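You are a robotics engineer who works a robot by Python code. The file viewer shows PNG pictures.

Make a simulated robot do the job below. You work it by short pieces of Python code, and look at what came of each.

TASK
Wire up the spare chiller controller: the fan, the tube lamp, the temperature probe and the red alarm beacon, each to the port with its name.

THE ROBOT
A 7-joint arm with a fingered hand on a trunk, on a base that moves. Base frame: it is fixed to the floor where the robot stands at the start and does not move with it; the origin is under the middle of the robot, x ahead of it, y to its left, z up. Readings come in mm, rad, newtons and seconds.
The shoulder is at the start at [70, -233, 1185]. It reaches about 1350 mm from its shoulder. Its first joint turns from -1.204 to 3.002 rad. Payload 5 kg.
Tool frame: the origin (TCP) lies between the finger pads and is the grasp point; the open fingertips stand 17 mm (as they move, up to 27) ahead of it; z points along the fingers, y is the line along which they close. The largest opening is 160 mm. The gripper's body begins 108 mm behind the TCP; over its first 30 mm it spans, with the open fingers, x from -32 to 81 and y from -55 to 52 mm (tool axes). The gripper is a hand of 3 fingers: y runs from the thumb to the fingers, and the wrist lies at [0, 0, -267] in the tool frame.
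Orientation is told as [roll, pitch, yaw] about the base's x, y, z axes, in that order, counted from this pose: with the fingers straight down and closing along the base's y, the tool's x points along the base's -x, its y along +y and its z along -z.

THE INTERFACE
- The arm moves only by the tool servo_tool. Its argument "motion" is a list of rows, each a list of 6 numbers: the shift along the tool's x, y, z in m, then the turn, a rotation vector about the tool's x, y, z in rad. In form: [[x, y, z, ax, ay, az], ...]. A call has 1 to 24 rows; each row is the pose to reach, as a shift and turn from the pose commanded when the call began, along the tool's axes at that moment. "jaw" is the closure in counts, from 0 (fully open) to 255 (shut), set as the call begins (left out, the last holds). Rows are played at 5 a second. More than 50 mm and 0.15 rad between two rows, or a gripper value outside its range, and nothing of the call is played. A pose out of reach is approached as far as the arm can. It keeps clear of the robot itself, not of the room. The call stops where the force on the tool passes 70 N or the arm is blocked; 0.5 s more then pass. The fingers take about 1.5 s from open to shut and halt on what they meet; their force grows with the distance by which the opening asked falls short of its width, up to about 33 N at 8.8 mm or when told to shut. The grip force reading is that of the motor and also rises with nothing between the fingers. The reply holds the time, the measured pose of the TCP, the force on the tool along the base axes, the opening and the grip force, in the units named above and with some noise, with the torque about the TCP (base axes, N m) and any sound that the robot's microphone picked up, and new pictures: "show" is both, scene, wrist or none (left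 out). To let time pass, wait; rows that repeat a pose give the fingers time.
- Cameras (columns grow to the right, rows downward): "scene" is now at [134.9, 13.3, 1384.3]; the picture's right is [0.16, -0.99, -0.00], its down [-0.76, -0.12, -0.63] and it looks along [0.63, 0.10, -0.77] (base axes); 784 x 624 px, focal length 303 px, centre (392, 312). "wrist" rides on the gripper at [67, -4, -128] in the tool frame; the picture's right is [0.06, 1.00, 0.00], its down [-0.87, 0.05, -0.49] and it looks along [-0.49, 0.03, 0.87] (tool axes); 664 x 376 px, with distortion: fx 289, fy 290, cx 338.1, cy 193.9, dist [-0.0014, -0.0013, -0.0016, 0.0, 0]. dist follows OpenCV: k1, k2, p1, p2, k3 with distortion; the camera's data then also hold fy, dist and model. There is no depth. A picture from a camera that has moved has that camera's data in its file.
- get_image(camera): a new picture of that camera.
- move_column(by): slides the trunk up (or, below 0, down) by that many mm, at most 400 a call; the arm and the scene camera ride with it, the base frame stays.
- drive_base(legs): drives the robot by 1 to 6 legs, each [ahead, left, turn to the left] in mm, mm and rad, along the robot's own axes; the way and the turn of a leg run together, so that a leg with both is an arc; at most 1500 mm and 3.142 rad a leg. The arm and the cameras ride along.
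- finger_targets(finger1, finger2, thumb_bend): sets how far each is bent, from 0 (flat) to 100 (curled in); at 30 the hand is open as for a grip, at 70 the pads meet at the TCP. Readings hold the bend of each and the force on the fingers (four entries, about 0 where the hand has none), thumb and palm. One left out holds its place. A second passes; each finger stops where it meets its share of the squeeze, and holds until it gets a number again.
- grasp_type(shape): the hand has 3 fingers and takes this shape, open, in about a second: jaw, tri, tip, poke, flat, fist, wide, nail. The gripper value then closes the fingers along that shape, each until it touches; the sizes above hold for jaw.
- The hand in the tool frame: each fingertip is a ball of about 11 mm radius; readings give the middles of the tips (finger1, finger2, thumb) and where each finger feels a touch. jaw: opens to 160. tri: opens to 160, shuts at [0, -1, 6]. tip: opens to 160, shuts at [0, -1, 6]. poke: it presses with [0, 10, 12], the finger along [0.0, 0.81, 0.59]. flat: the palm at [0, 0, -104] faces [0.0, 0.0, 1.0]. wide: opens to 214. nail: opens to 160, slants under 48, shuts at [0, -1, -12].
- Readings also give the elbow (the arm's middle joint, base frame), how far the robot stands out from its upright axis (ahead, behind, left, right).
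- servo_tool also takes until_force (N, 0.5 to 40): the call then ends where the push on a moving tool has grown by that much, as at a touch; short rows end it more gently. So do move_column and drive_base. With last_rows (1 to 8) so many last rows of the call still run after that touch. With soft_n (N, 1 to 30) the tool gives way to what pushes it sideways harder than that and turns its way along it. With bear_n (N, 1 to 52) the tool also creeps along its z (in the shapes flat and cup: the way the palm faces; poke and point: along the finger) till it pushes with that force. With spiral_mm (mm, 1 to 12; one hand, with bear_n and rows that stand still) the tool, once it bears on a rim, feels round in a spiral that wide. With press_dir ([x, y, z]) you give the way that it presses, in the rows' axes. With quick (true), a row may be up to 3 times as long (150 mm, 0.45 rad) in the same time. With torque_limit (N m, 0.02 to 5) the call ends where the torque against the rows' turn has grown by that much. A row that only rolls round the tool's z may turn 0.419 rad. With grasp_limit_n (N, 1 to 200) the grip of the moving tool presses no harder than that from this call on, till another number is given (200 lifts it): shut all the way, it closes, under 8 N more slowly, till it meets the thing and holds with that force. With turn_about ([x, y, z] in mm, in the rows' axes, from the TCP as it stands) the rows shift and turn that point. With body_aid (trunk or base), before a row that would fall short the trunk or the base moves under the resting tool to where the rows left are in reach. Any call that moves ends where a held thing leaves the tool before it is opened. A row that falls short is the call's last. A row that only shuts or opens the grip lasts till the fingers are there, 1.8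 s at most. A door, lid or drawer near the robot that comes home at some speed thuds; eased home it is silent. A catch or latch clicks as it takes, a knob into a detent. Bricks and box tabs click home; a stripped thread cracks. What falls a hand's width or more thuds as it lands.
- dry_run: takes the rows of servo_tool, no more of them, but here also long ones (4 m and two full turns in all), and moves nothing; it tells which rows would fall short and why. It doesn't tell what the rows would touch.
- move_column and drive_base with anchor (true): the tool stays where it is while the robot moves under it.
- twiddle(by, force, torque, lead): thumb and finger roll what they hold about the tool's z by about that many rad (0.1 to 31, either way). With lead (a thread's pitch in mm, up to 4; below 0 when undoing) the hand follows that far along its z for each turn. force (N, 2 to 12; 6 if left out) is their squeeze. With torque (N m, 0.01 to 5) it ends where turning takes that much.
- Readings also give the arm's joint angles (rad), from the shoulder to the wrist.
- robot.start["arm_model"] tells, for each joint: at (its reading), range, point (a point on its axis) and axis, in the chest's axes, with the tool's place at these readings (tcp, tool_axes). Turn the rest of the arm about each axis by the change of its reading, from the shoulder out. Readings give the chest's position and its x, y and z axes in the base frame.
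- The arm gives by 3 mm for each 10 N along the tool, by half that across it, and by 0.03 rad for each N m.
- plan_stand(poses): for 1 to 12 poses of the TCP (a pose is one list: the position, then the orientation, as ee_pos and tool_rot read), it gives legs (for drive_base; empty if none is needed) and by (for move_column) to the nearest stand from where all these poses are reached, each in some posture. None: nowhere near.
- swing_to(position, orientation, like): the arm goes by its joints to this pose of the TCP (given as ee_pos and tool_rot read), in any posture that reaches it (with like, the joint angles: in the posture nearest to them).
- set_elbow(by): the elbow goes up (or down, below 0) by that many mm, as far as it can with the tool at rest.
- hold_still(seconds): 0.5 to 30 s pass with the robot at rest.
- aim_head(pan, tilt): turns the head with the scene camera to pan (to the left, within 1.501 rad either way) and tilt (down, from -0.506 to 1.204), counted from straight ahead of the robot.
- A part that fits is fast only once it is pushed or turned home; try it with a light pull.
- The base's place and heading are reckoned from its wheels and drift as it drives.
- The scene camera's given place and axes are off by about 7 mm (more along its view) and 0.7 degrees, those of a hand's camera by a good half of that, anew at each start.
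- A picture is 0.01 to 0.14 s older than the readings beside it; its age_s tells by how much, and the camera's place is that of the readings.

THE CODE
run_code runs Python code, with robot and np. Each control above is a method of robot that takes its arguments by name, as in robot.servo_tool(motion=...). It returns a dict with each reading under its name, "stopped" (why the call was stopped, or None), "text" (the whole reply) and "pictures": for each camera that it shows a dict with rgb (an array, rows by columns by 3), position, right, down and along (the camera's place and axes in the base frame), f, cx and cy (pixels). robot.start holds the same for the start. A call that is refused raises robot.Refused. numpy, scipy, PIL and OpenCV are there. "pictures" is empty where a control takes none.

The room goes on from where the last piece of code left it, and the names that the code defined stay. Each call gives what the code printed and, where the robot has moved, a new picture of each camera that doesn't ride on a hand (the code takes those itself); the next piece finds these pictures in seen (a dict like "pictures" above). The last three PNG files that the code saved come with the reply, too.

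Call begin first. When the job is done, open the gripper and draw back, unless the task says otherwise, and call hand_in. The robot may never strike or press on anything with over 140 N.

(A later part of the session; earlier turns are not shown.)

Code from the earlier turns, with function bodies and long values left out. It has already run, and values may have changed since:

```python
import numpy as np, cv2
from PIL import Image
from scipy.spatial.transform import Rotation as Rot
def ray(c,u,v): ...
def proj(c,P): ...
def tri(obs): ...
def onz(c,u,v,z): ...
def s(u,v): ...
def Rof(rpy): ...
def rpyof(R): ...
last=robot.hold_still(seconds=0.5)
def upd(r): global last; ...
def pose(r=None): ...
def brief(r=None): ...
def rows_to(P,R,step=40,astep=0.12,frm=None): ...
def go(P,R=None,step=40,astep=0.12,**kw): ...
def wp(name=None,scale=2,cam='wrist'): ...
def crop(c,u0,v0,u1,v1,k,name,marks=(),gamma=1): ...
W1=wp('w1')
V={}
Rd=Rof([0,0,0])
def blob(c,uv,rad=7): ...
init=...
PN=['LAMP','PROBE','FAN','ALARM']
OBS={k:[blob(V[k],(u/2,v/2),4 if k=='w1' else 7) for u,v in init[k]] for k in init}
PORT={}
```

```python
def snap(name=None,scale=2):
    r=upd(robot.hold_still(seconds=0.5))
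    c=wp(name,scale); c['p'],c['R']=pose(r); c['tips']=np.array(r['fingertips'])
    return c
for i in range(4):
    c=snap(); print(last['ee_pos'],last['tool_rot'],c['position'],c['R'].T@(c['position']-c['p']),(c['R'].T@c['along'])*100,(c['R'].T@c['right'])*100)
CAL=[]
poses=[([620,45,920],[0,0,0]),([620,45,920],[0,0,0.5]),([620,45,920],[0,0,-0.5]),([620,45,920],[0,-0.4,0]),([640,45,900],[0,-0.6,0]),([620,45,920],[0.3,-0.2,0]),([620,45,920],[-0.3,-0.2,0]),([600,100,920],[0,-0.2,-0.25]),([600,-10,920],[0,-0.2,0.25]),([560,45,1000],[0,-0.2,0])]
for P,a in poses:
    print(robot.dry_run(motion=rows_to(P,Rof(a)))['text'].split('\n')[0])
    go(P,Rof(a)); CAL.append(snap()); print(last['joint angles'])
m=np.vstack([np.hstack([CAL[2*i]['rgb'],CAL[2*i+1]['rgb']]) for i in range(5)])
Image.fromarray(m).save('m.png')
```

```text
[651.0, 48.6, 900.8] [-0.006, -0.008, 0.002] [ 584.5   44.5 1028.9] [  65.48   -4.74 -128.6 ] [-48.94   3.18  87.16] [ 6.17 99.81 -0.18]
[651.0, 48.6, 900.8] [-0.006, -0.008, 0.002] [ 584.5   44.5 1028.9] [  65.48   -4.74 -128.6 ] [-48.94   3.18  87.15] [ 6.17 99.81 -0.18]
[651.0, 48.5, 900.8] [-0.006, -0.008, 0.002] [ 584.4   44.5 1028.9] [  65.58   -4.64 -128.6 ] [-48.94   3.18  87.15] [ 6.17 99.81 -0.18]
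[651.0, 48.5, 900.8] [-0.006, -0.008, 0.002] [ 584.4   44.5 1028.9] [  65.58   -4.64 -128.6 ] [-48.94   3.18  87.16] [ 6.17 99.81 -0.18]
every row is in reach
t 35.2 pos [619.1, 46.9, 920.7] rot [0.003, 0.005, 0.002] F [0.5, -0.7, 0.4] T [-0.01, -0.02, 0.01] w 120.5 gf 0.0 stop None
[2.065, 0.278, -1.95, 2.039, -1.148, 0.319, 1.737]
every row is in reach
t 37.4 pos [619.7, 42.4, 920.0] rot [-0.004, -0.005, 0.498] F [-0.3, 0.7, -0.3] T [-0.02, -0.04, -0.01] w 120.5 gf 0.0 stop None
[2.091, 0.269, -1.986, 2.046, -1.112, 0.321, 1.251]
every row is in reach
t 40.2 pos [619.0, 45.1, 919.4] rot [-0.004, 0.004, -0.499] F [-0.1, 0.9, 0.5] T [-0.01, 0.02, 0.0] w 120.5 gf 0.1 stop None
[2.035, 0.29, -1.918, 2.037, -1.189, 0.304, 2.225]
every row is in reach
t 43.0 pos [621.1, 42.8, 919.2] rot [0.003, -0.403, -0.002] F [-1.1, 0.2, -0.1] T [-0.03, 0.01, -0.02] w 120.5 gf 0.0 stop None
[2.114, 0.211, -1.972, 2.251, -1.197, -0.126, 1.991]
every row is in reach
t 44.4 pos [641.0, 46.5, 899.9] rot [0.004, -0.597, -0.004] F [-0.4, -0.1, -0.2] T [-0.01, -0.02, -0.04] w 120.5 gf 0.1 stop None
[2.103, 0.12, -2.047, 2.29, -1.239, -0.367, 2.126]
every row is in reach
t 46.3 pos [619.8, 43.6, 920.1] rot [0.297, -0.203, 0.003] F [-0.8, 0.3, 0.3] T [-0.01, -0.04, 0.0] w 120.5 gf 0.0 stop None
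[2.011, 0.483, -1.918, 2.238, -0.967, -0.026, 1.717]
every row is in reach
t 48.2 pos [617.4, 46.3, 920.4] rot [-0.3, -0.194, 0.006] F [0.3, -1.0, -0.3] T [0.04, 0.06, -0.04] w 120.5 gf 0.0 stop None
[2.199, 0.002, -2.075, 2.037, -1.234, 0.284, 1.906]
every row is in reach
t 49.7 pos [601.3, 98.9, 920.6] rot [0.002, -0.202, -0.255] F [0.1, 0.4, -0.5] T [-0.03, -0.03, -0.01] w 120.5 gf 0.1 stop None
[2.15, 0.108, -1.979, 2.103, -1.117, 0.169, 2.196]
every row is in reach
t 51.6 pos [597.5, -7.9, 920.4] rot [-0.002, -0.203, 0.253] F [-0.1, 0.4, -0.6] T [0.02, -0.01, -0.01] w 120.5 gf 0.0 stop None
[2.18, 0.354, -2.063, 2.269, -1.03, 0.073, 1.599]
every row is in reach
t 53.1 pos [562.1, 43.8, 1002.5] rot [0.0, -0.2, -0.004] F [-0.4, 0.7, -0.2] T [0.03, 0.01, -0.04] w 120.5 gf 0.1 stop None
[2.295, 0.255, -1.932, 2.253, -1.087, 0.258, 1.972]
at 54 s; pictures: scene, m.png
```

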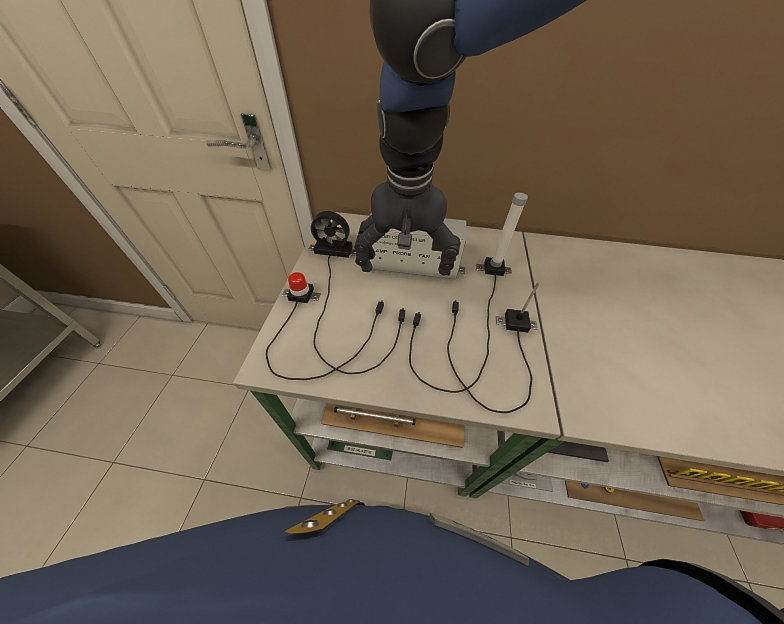

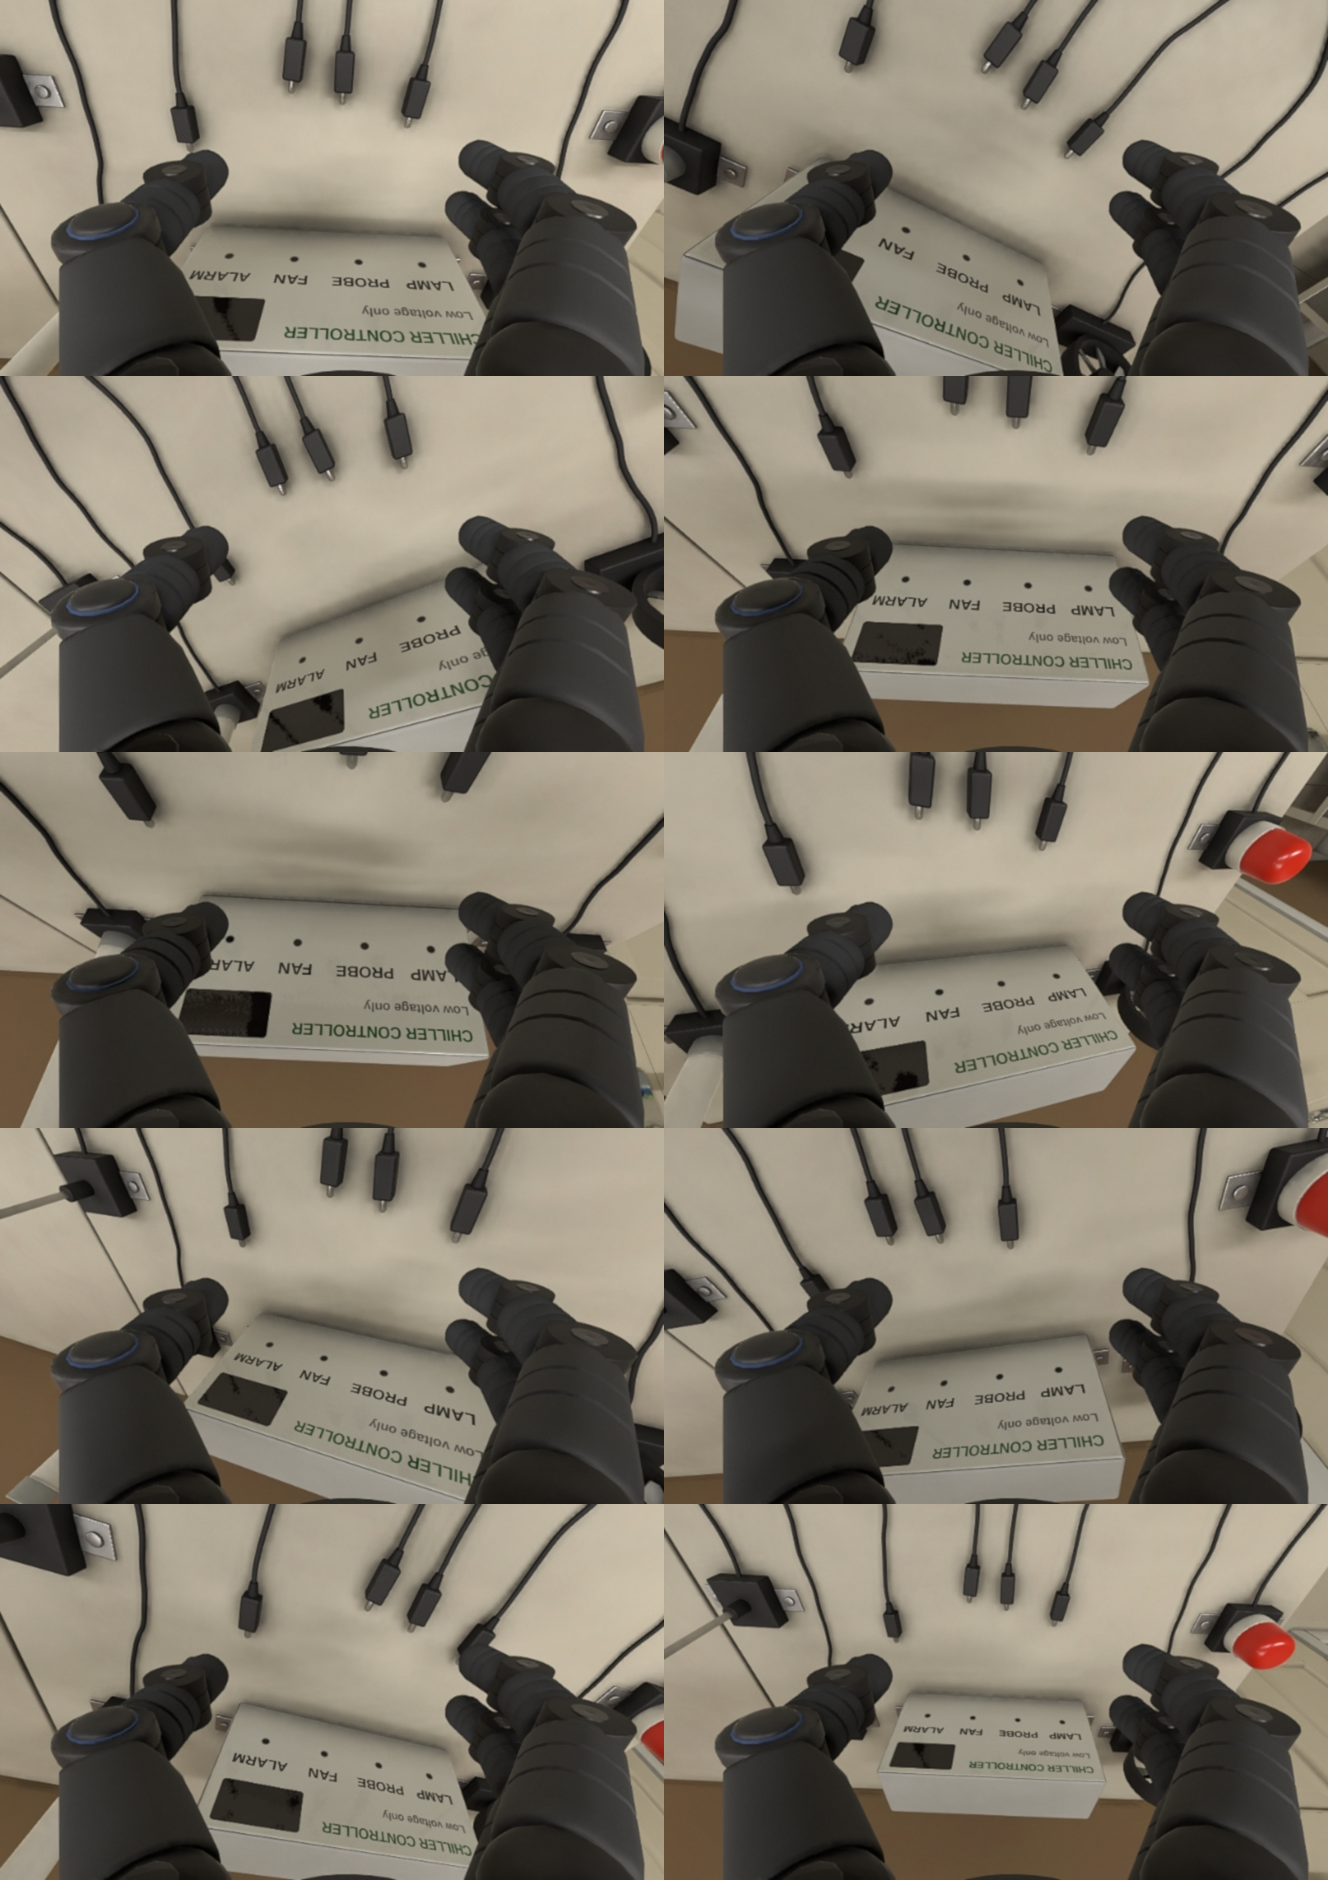

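```python
from scipy.optimize import least_squares
man={0:[(421,265),(358,262),(294,259),(229,256)],1:[(1020,282),(966,257),(906,230),None],2:[None,(421,619),(359,640),(302,660)],3:[(1088,588),(1028,585),(967,582),(905,579)],4:[(431,949),(364,946),(297,942),None],5:[(1056,976),(1001,983),(939,992),(869,1001)],6:[(450,1389),(383,1373),(324,1358),(269,1344)],7:[(1058,1369),(999,1376),(944,1383),(891,1389)],8:[(429,1776),(378,1765),(324,1753),(265,1741)],9:[(1062,1722),(1017,1720),(972,1717),(927,1715)]}
obs=[]
for i,l in man.items():
    for j,uv in enumerate(l):
        if uv: obs.append((CAL[i],j,blob(CAL[i],(uv[0]-664*(i%2),uv[1]-376*(i//2)),5 if i==9 else 6)))
for k in OBS:
    for j in range(4): obs.append((V[k],j,OBS[k][j]))
def corr(c,x):
    M=np.array([c['right'],c['down'],c['along']]).T
    U,_,Vt=np.linalg.svd(M);M=U@Vt
    M2=M@Rot.from_rotvec(x[3:6]).as_matrix()
    d=dict(c);d['position']=np.array(c['position'])+M@x[:3];d['right'],d['down'],d['along']=M2.T
    return d
def res(x):
    r=[proj(corr(c,x[:6]),x[6+3*j:9+3*j])-uv for c,j,uv in obs]
    return np.concatenate(r+[x[:3]/4*0.5,x[3:6]/0.008*0.5])
x0=np.concatenate([np.zeros(6)]+[PORT[n] for n in PN])
sol=least_squares(res,x0,x_scale=[1,1,1,.003,.003,.003]+[1]*12)
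X=sol.x;print(X[:3],X[3:6]*1000,X[6:].reshape(4,3));rr=sol.fun[:-6].reshape(-1,2);print(rr.std(0));print(rr.T)
J=sol.jac;print(np.sqrt(np.diag(np.linalg.inv(J.T@J)))*rr.std())
```

```text
[ -3.91   0.69 -10.42] [-1.93 -0.88  0.86] [[724.4  123.76 864.58]
 [724.25  67.06 864.51]
 [723.95  10.41 864.75]
 [723.79 -45.93 865.01]]
[0.81 0.97]
[[-0.45 -0.74 -1.17 -1.61  0.16  0.04 -0.24 -0.76 -0.56 -0.28 -1.87 -1.43
  -1.14 -0.77 -0.57 -0.04  0.35  0.42  0.5   0.45  0.46 -0.24 -0.11 -0.2
  -0.24  0.48  0.49  0.24  0.08 -0.45 -0.48 -0.57 -0.52  1.63  1.55  1.36
   1.31  0.92  1.18  1.3   1.5  -0.18 -0.08 -0.12 -0.16  0.17  0.64  0.8
   1.03 -0.26 -0.46 -0.65 -0.76]
 [ 1.01  0.91  0.87  1.1   1.39  1.23  1.07  2.11  1.91  1.92 -1.43 -1.56
  -1.62 -1.49  0.55  0.39  0.46 -0.26 -0.43 -0.39 -0.27 -0.68 -0.77 -0.79
  -0.61 -0.18 -0.42 -0.38 -0.27  1.59  1.5   1.44  1.66 -0.19 -0.43 -0.48
  -0.52 -0.03 -0.1   0.03  0.31 -0.81 -0.98 -0.88 -0.72 -0.81 -0.94 -0.97
  -0.89 -0.28 -0.43 -0.42 -0.27]]
[1.   0.96 0.89 0.   0.   0.   1.11 0.86 1.1  1.02 0.75 1.12 1.02 0.76
 1.11 1.19 0.87 1.19]
at 54 s; pictures: none, as the robot has not moved
```

```python
CX=X[:6].copy()
for i,n in enumerate(PN): PORT[n]=X[6+3*i:9+3*i]
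def C(c): return corr(c,CX)
def cc(u,v,u0,v0,k): return (u0+(u+.5)/k-.5,v0+(v+.5)/k-.5)
c_,d_,b_=C(V['c']),C(V['d']),C(V['b'])
fc=lambda u,v:cc(u,v,260,0,7); fd=lambda u,v:cc(u,v,120,0,5); fb=lambda u,v:cc(u,v,260,70,7)
print('tip2',tri([(c_,*fc(572,780)),(d_,*fd(1119,296)),(b_,*fb(582,682))]))
print('fl',tri([(c_,*fc(506,685)),(d_,*fd(1072,213)),(b_,*fb(524,610))]))
print('fr',tri([(c_,*fc(651,690)),(d_,*fd(1178,215)),(b_,*fb(653,614))]))
print('bl',tri([(c_,*fc(518,352)),(b_,*fb(536,342))]))
print('br',tri([(c_,*fc(670,356)),(b_,*fb(668,346))]))
print('relief',tri([(c_,*fc(604,218)),(b_,*fb(609,224))]))
def circ(c,P,r):
    o=c['position'];d=(P-o);D=np.linalg.norm(d);d/=D
    a=np.cross(d,[0.3,0.5,0.8]);a/=np.linalg.norm(a);b=np.cross(d,a)
    return [proj(c,P+r*(np.cos(t)*a+np.sin(t)*b)) for t in np.linspace(0,6.283,16)]
c=CAL[0]
for nm,cm in (('c1',c),('c2',C(c))):
    mk=[]
    for t in c['tips']: mk+=circ(cm,c['p']+c['R']@t,11)
    crop(c,140,110,540,270,3,nm,mk,gamma=.6)
```

```text
tip2 (array([598.73,  44.11, 826.12]), [0.7, 0.25, 0.51])
fl (array([589.29,  37.3 , 829.88]), [0.74, 0.32, 0.53])
fr (array([588.69,  50.83, 830.54]), [0.84, 0.36, 0.59])
bl (array([562.15,  36.95, 825.61]), [0.47, 0.47])
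br (array([561.62,  50.29, 826.05]), [0.64, 0.64])
relief (array([551.39,  43.76, 820.35]), [0.65, 0.65])
at 54 s; pictures: c1.png, c2.png
```

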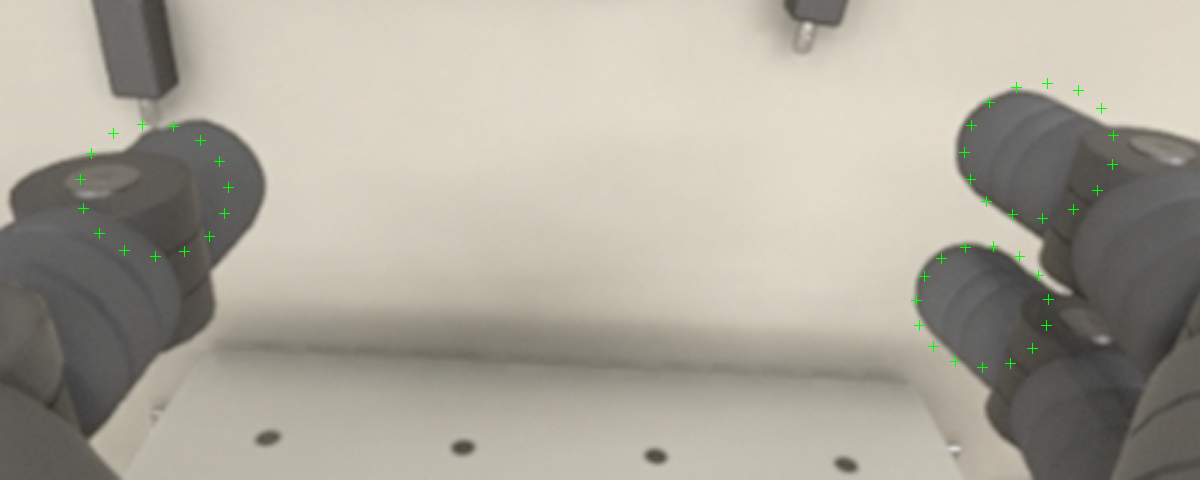

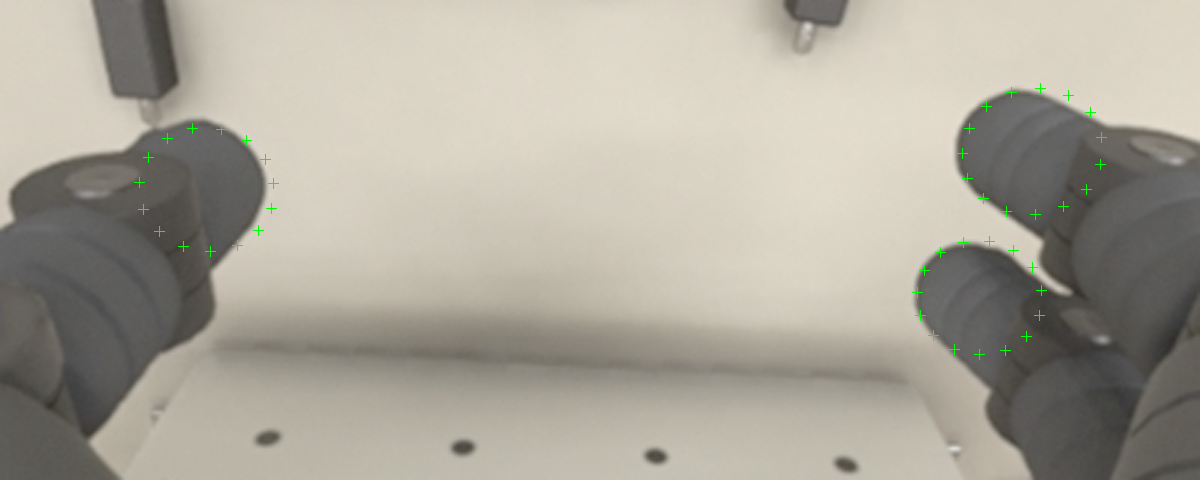

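```python
go([520,45,1020],Rof([0,0,0]))
ims=[]
for b in [0,15,30,45,55,62,66]:
    upd(robot.finger_targets(finger1=b,finger2=b,thumb_bend=b)); print(b,last['bend'],last['fingertips'],last['grip_width'])
upd(robot.finger_targets(finger1=50,finger2=50,thumb_bend=50))
for b in [70,80,90,100]:
    upd(robot.finger_targets(finger2=b)); print(b,last['bend'],last['fingertips'],last['finger forces']); ims.append(wp()['rgb'])
Image.fromarray(np.vstack([np.hstack(ims[:2]),np.hstack(ims[2:])])).save('m.png')
```

```text
t 54.4 pos [519.7, 47.6, 1019.4] rot [0.003, -0.004, -0.006] F [0.0, -0.1, 0.0] T [0.04, -0.02, -0.01] w 120.5 gf 0.0 stop None
0 [13.0, 13.0, 4.0] [[15.6, 112.0, -7.0], [-14.6, 111.7, -7.3], [0.4, -106.1, -5.2]] 203.4
15 [15.0, 15.0, 13.0] [[14.8, 110.2, -4.3], [-14.4, 110.0, -3.3], [0.2, -107.9, -4.3]] 202.9
30 [30.0, 30.0, 29.0] [[15.1, 91.1, 6.0], [-14.3, 90.9, 6.2], [0.1, -91.4, 5.8]] 168.5
45 [42.0, 42.0, 35.0] [[14.7, 67.3, 7.3], [-15.4, 67.6, 6.3], [-0.1, -82.1, 5.8]] 135.0
55 [55.0, 55.0, 55.0] [[14.9, 41.1, 7.8], [-15.2, 40.9, 6.2], [-0.2, -42.1, 5.4]] 69.8
62 [62.0, 62.0, 62.0] [[14.9, 25.5, 7.0], [-14.3, 26.5, 6.9], [-0.5, -27.7, 4.9]] 41.7
66 [66.0, 66.0, 66.0] [[14.5, 19.6, 6.6], [-15.2, 19.0, 5.4], [0.0, -19.5, 5.2]] 26.5
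70 [50.0, 70.0, 50.0] [[15.3, 50.2, 5.9], [-14.6, 11.4, 6.1], [-0.1, -51.2, 4.7]] [0.0, 0.1, 0.1, 0.0, 0.0, 0.0]
80 [50.0, 80.0, 50.0] [[15.3, 50.2, 5.9], [-14.9, -9.1, -8.3], [-0.1, -51.2, 4.7]] [0.0, 0.0, 0.0, 0.1, 0.0, 0.0]
90 [50.0, 90.0, 38.0] [[15.3, 50.2, 5.9], [-14.7, -21.3, -31.3], [-0.6, -48.7, 3.8]] [0.0, 0.1, 0.1, 0.0, 0.0, 0.1]
100 [50.0, 100.0, 44.0] [[15.3, 50.2, 5.9], [-15.1, -24.9, -53.0], [0.2, -38.3, -2.2]] [0.0, 0.0, 0.0, 0.1, 0.1, 0.1]
at 67 s; pictures: scene, m.png
```

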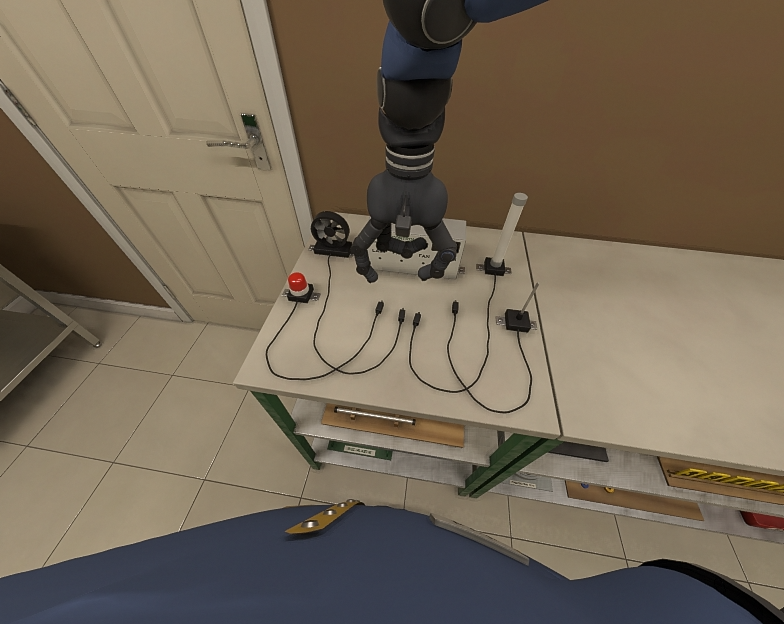

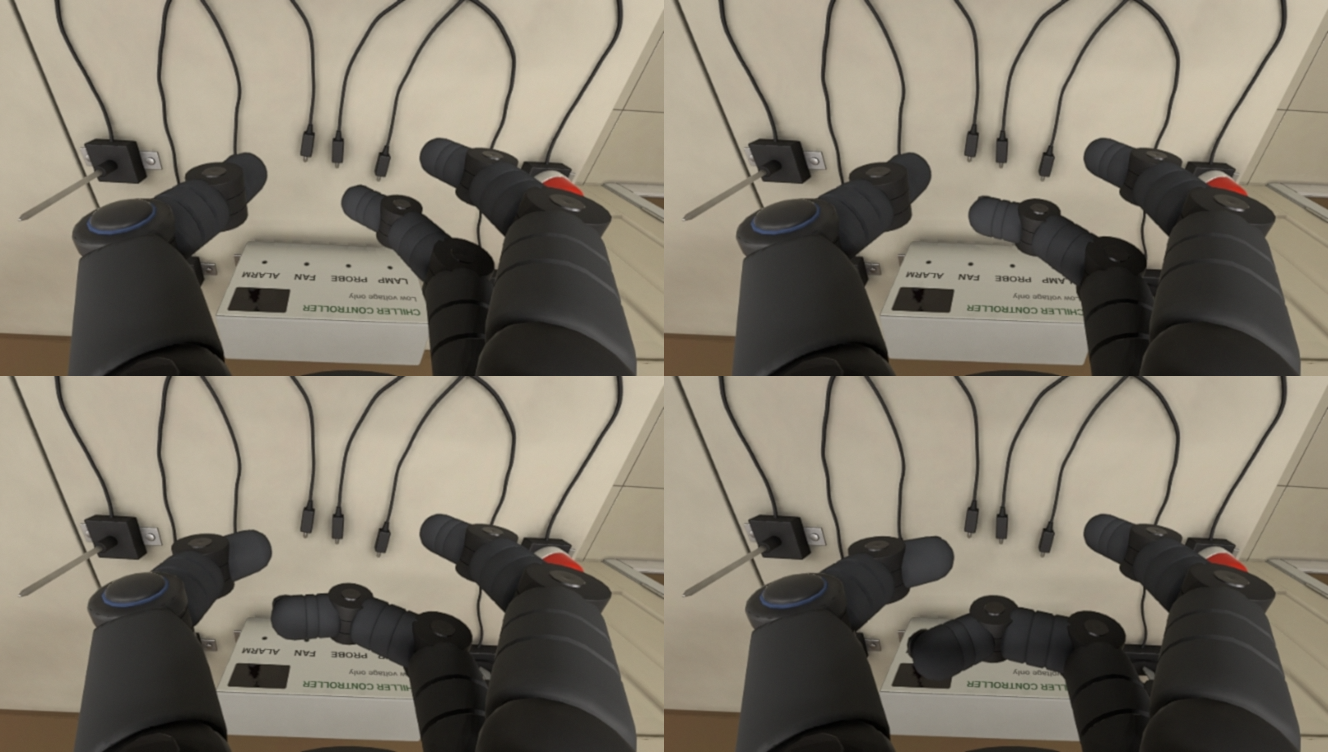

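```python
upd(robot.grasp_type(shape='jaw'))
upd(robot.servo_tool(motion=[[0]*6]*3,jaw=205))
def fine(P,R,tol=0.5,n=4,**kw):
    for i in range(n):
        p,Rc=pose(); e=np.linalg.norm(np.array(P)-p); a=np.linalg.norm(Rot.from_matrix(Rc.T@R).as_rotvec())
        if e<tol and a<0.004: break
        rows=rows_to(P,R,25,0.1); upd(robot.servo_tool(motion=rows+[rows[-1]],**kw))
        if last['stopped']: break
    brief()
def rel(d,n=1,hold=0,**kw):
    p,Rc=pose(); v=Rc.T@np.array(d,float)/1000
    rows=[list(v*k/n)+[0,0,0] for k in range(1,n+1)]
    r=upd(robot.servo_tool(motion=rows+[rows[-1]]*hold,**kw)); brief(); return r
go([650,0,870],Rd); fine([650,0,850],Rd)
rel([0,0,-24],n=16,until_force=2.5)
print(last['text'])
upd(robot.hold_still(seconds=0.5)); print(last['text'])
```

```text
t 73.0 pos [646.8, -3.3, 869.2] rot [0.002, 0.01, 0.005] F [0.3, 0.6, 1.1] T [0.04, -0.02, 0.03] w 32.0 gf 0.0 stop None
t 75.5 pos [649.7, 0.1, 851.1] rot [-0.001, -0.002, -0.005] F [0.6, 0.5, -0.9] T [0.04, -0.01, 0.0] w 32.0 gf 0.1 stop None
t 78.1 pos [650.3, 0.5, 838.2] rot [-0.001, -0.002, -0.004] F [-0.2, -0.5, 1.3] T [-0.02, 0.0, -0.03] w 32.3 gf 0.0 stop stopped in row 10: the force on the tool changed by as much as was asked; the commanded pose now lies on the row's line, as far along as the tool got
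time_s: 78.1
ee_pos: [650.3, 0.5, 838.2]
tool_rot: [-0.001, -0.002, -0.004]
wrist_force: [-0.2, -0.5, 1.3]
torque: [-0.02, 0.0, -0.03]
grip_width: 32.3
gripper_force: 0.0
shape: jaw
bend: [62.0, 62.0, 62.0]
finger forces: [0.5, 0.2, 0.0, 0.0, 0.4, 0.0]
fingertips: [[15.5, 25.4, 6.4], [-15.1, 26.3, 6.4], [0.3, -27.8, 4.7]]
touch: [[16.5, 25.0, 19.3], -, [3.0, -30.9, 19.1]]
joint angles: [2.035, 0.291, -2.136, 2.016, -1.011, 0.223, 1.665]
elbow: [569.5, -363.6, 1413.2]
joints allow a turn about the tool's z of: [1.396, -4.712]
trunk travel left (down, up): [-576.0, 364.0]
robot x, y, heading: [-0.1, 3.1, 0.001]
stands out: [698.0, 280.0, 280.0, 455.0]
chest position: [5.8, -2.4, 1186.3]
chest axes: [[1.0, 0.0, -0.0046], [0.0, 1.0, 0.0024], [0.0046, -0.0024, 1.0]]
head pan, tilt: [0.159, 0.881]
stopped in row 10: the force on the tool changed by as much as was asked; the commanded pose now lies on the row's line, as far along as the tool got
time_s: 78.6
ee_pos: [650.2, 0.5, 838.2]
tool_rot: [-0.001, -0.002, -0.004]
wrist_force: [0.6, -0.7, 1.1]
mean force: [-0.28, -0.16, 1.29]
torque: [0.04, 0.01, 0.01]
grip_width: 32.3
gripper_force: 0.0
shape: jaw
bend: [62.0, 62.0, 62.0]
finger forces: [0.4, 0.1, 0.0, 0.0, 0.4, 0.0]
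fingertips: [[15.5, 25.4, 6.4], [-15.1, 26.3, 6.4], [0.3, -27.8, 4.7]]
touch: [[18.5, 25.6, 19.1], -, -]
joint angles: [2.035, 0.291, -2.136, 2.016, -1.011, 0.223, 1.665]
elbow: [569.5, -363.6, 1413.2]
trunk travel left (down, up): [-576.0, 364.0]
robot x, y, heading: [-0.1, 3.1, 0.001]
stands out: [698.0, 280.0, 280.0, 455.0]
chest position: [5.8, -2.4, 1186.4]
chest axes: [[1.0, 0.0, -0.0046], [0.0, 1.0, 0.0024], [0.0046, -0.0024, 1.0]]
head pan, tilt: [0.159, 0.881]
at 79 s; pictures: scene
```

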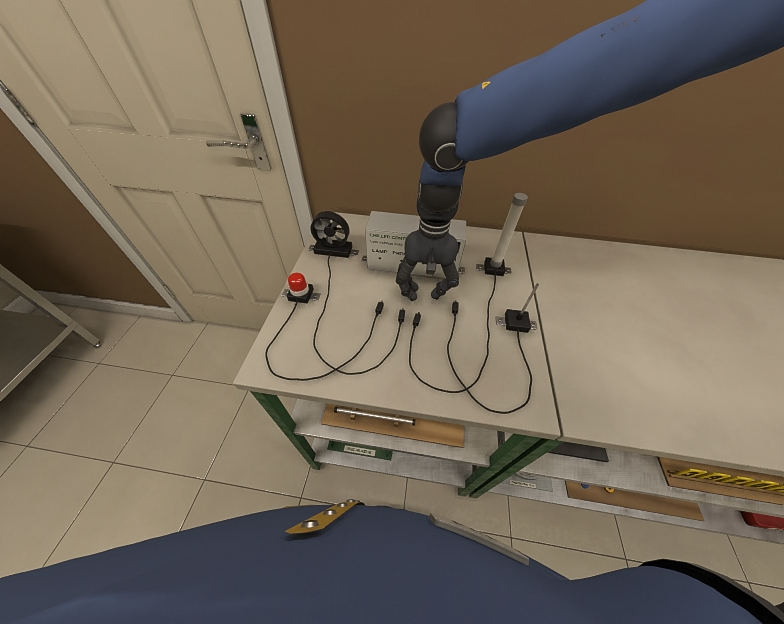

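```python
TZ=820.0
rel([0,0,28],n=2)
upd(robot.servo_tool(motion=[[0]*6]*2,jaw=160))
A=[]
for P,a in [([615,-77,862],[0,0,0]),([665,-77,862],[0,0,0]),([640,-50,875],[-0.3,0,0])]:
    go(P,Rof(a)); A.append(snap())
for i,c in enumerate(A):
    u,v=proj(C(c),[620,-77,826]).astype(int); u0=u-60; v0=max(0,v-70); print(u0,v0)
    crop(c,u0,v0,u0+120,v0+140,7,'c%d'%i,gamma=.55)
```

```text
t 79.4 pos [651.2, 1.3, 866.1] rot [-0.001, -0.002, -0.004] F [1.7, 0.1, -0.7] T [0.01, -0.03, 0.0] w 32.3 gf 0.1 stop None
t 81.4 pos [613.5, -79.2, 862.6] rot [0.009, -0.001, 0.007] F [0.1, 0.4, 0.9] T [0.01, -0.01, 0.01] w 59.2 gf 0.2 stop None
t 82.7 pos [666.3, -74.8, 861.5] rot [0.001, 0.003, -0.004] F [0.3, 0.0, -0.2] T [-0.02, -0.01, 0.02] w 59.2 gf 0.0 stop None
t 84.2 pos [637.8, -50.9, 875.7] rot [-0.301, -0.004, -0.004] F [0.1, -0.2, 0.0] T [0.01, 0.0, -0.02] w 59.5 gf 0.0 stop None
286 94
290 11
269 50
at 85 s; pictures: scene, c0.png, c1.png, c2.png
```

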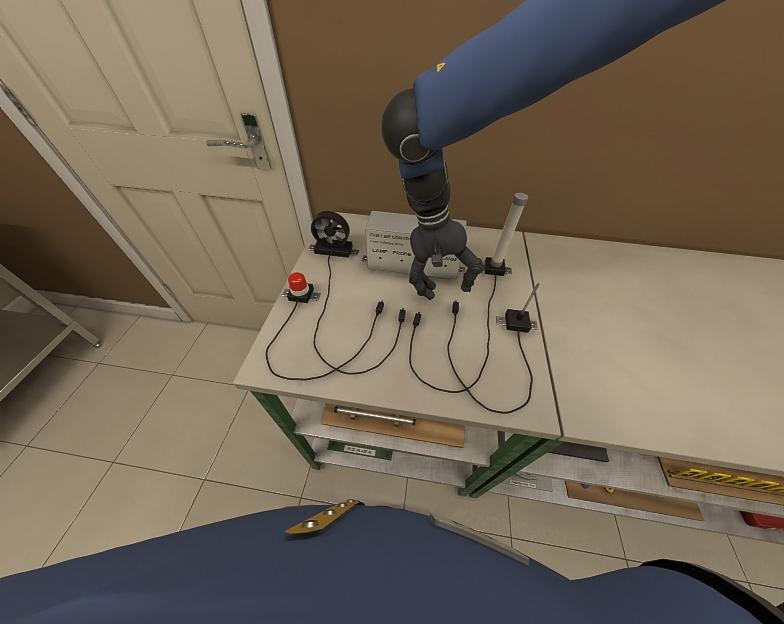

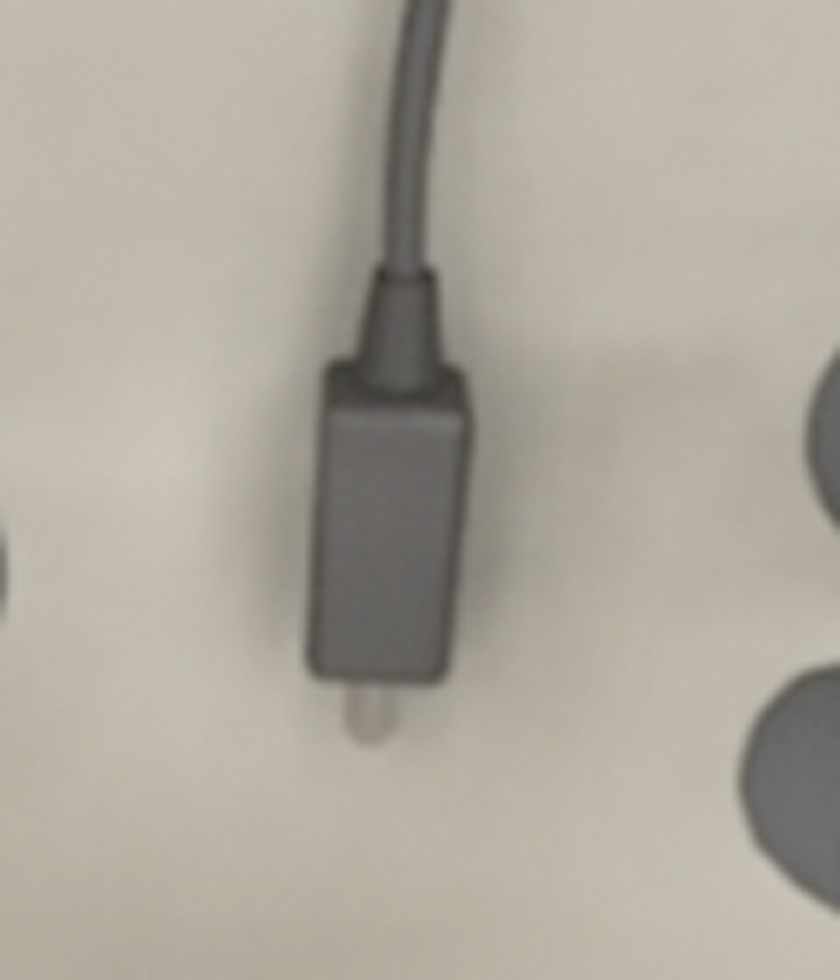

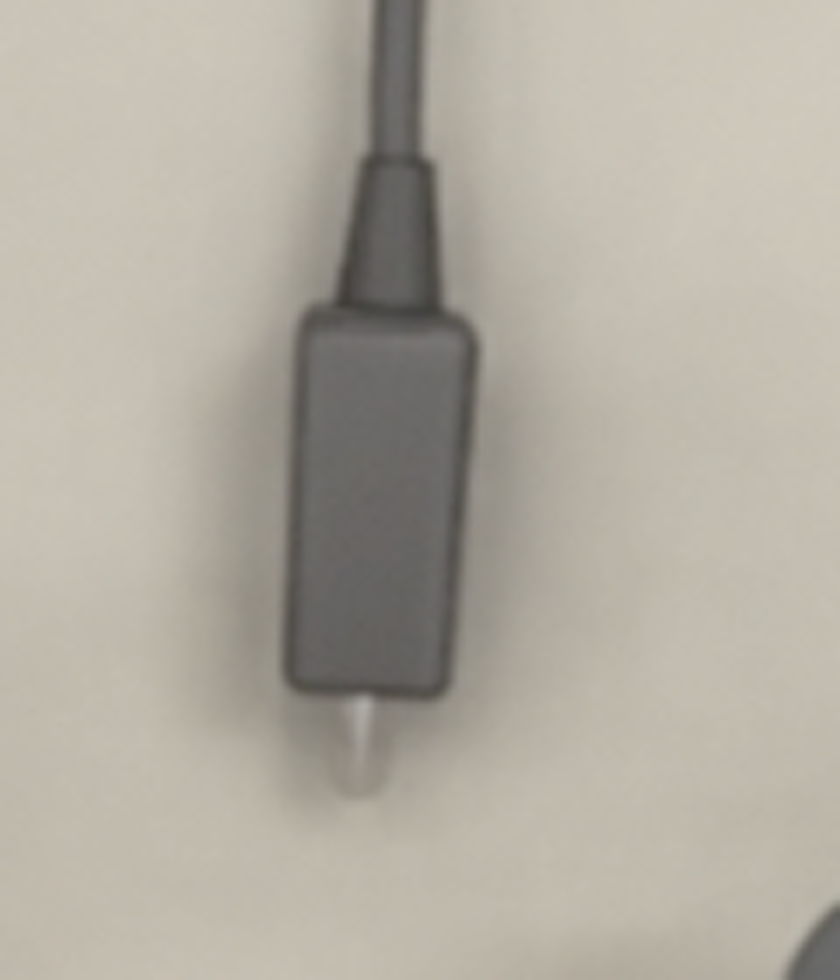

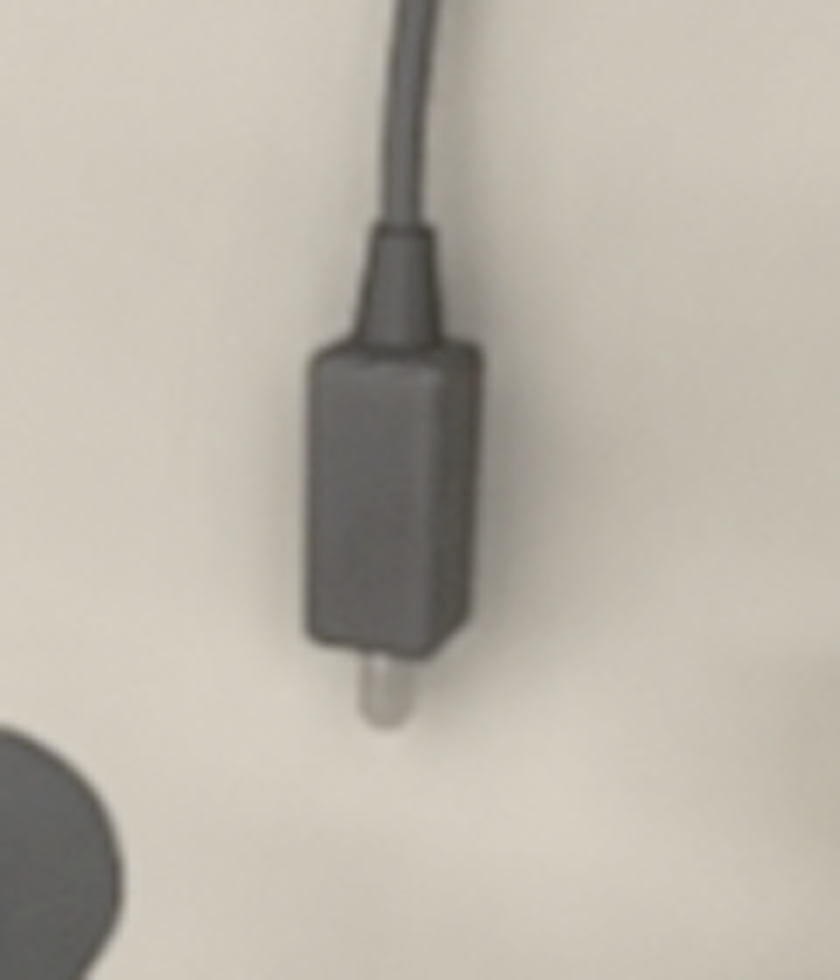

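```python
a0,a1,a2=[C(c) for c in A]
f0=lambda u,v:cc(u,v,286,94,7); f1=lambda u,v:cc(u,v,290,11,7); f2=lambda u,v:cc(u,v,269,50,7)
print('tipball',tri([(a0,*f0(371,720)),(a1,*f1(358,773)),(a2,*f2(385,704))]))
print('relief',tri([(a0,*f0(406,268)),(a1,*f1(398,155)),(a2,*f2(404,226))]))
for z in (832,834):
  print(z)
  for n,uv in dict(fl=(282,695),fr=(452,701),bl=(297,312),br=(482,320)).items(): print(n,onz(a1,*f1(*uv),z))
  for n,uv in dict(fl=(305,683),fr=(450,688),bl=(323,405),br=(474,410)).items(): print(n,onz(a0,*f0(*uv),z))
print('bottom rear',onz(a0,*f0(327,361),820),onz(a0,*f0(466,367),820))
print('side',onz(a2,*f2(486,342),820),onz(a2,*f2(470,622),820),onz(a2,*f2(306,358),833),onz(a2,*f2(304,644),833))
print('tip',onz(a1,*f1(357,800),826.5),onz(a1,*f1(331,760),826.5),onz(a1,*f1(387,760),826.5),'rel',onz(a1,*f1(398,155),826.5),onz(a1,*f1(336,305),826.5),onz(a1,*f1(443,305),826.5),onz(a1,*f1(362,160),826.5),onz(a1,*f1(434,160),826.5))
```

```text
tipball (array([642.36, -80.75, 827.26]), [0.95, 0.31, 1.01])
relief (array([596.96, -80.63, 827.21]), [1.11, 0.49, 0.97])
832
fl [635.11 -87.73 832.  ]
fr [634.77 -73.94 832.  ]
bl [607.16 -87.87 832.  ]
br [606.88 -74.12 832.  ]
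fl [637.11 -87.5  832.  ]
fr [636.79 -73.78 832.  ]
bl [609.3  -87.34 832.  ]
br [608.92 -74.08 832.  ]
834
fl [634.63 -87.7  834.  ]
fr [634.3  -74.07 834.  ]
bl [607.02 -87.84 834.  ]
br [606.74 -74.25 834.  ]
fl [636.01 -87.51 834.  ]
fr [635.69 -73.96 834.  ]
bl [608.53 -87.36 834.  ]
br [608.15 -74.26 834.  ]
bottom rear [609.62 -87.11 820.  ] [609.38 -74.16 820.  ]
side [606.76 -73.92 820.  ] [634.09 -73.99 820.  ] [607.37 -86.91 833.  ] [634.29 -86.75 833.  ]
tip [644.89 -80.98 826.5 ] [641.6  -83.41 826.5 ] [641.32 -78.65 826.5 ] rel [596.65 -80.99 826.5 ] [606.89 -85.   826.5 ] [606.4  -76.82 826.5 ] [597.13 -83.64 826.5 ] [596.81 -78.3  826.5 ]
at 85 s; pictures: none, as the robot has not moved
```

```python
go([612.5,-80.5,862],Rd,jaw=208)
fine([612.5,-80.3,848],Rd)
c=snap('g0')
rel([0,0,-12],n=10,until_force=2.0)
print(last['text'].split('joint angles')[0])
c=snap('g1')
```

```text
t 85.7 pos [613.8, -82.9, 862.9] rot [-0.003, -0.001, 0.007] F [0.4, -0.3, 0.6] T [0.03, 0.02, 0.01] w 29.8 gf 0.0 stop None
t 88.2 pos [612.2, -82.0, 849.0] rot [0.0, -0.002, 0.004] F [0.1, -0.5, 0.4] T [-0.03, 0.01, 0.01] w 27.8 gf 0.1 stop None
t 91.3 pos [611.1, -80.7, 838.6] rot [0.0, -0.002, 0.004] F [-0.2, -0.1, 0.7] T [0.0, 0.02, 0.01] w 27.9 gf 0.1 stop stopped in row 10: the force on the tool changed by as much as was asked; the commanded pose now lies on the row's line, as far along as the tool got
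time_s: 91.3
ee_pos: [611.1, -80.7, 838.6]
tool_rot: [0.0, -0.002, 0.004]
wrist_force: [-0.2, -0.1, 0.7]
torque: [0.0, 0.02, 0.01]
grip_width: 27.9
gripper_force: 0.1
shape: jaw
bend: [63.0, 63.0, 63.0]
finger forces: [0.0, 0.0, 0.1, 0.0, 0.5, 0.0]
fingertips: [[15.3, 25.2, 5.8], [-15.1, 24.5, 6.3], [1.0, -26.5, 5.0]]
touch: [-, -, [2.2, -30.2, 19.0]]
at 92 s; pictures: scene, g0.png, g1.png
```

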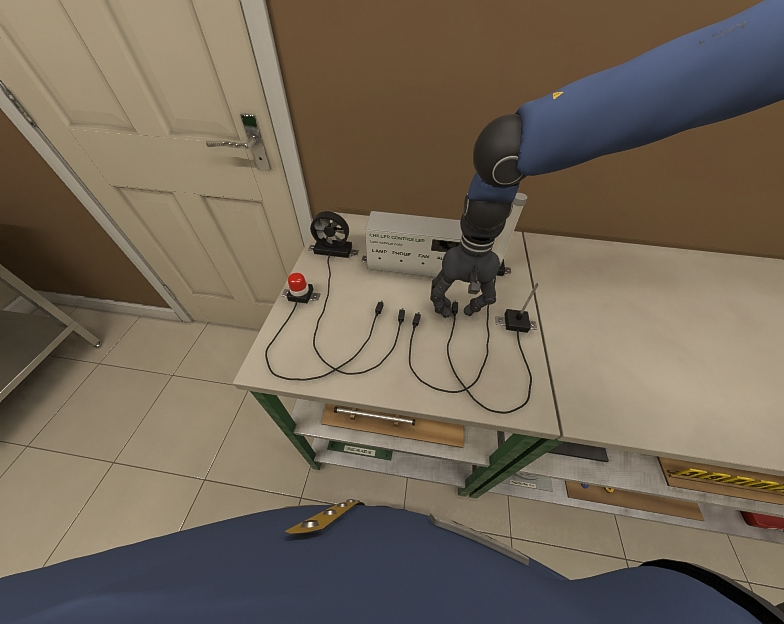

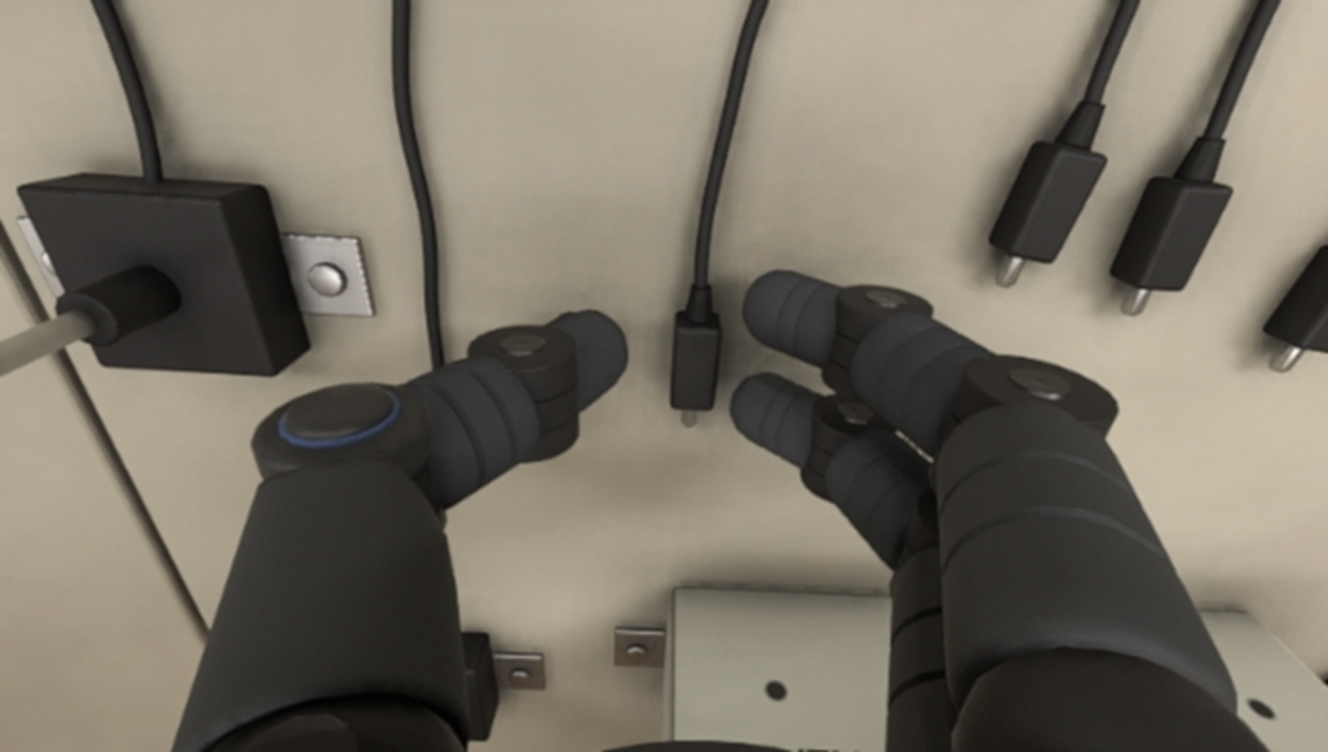

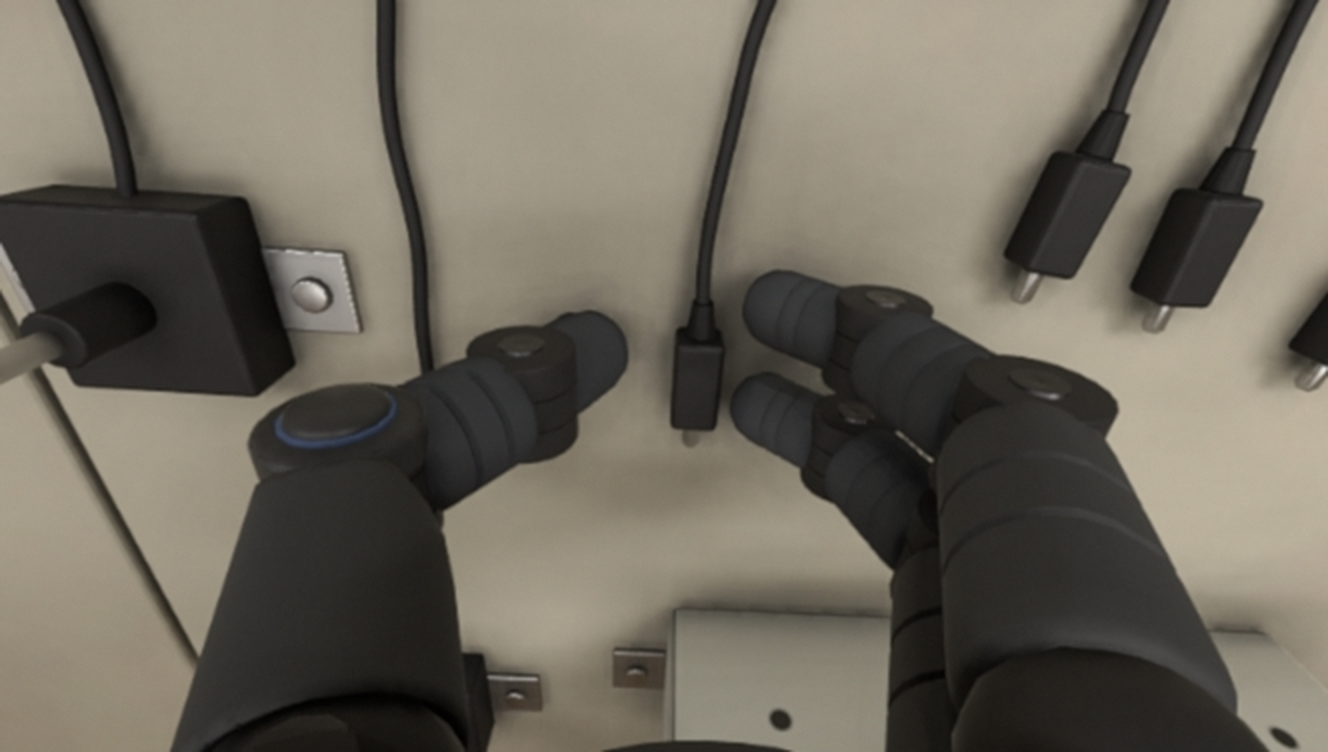

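```python
def plugpts(front,ax,up=np.array([0,0,1.])):
    ax=np.array(ax,float);ax/=np.linalg.norm(ax);l=np.cross(up,ax);l/=np.linalg.norm(l);u=np.cross(ax,l)
    pts=[front+s*ax+a*6.5*l+b*6.5*u for s in (0,-28) for a in(-1,1) for b in (-1,1)]
    return pts+[front+10*ax,front-38.5*ax]
def show(c,name,extra=(),tips=True,box=(260,110,440,250),k=7):
    cm=C(c);mk=[]
    if tips:
        for t in c['tips']: mk+=circ(cm,c['p']+c['R']@t,11)
    mk+=[proj(cm,P) for P in extra]
    crop(c,*box,k,name,mk,gamma=.55)
show(c,'c1',plugpts(np.array([635.5,-80.8,826.5]),[1,0,0]))
```

```text
at 92 s; pictures: c1.png
```

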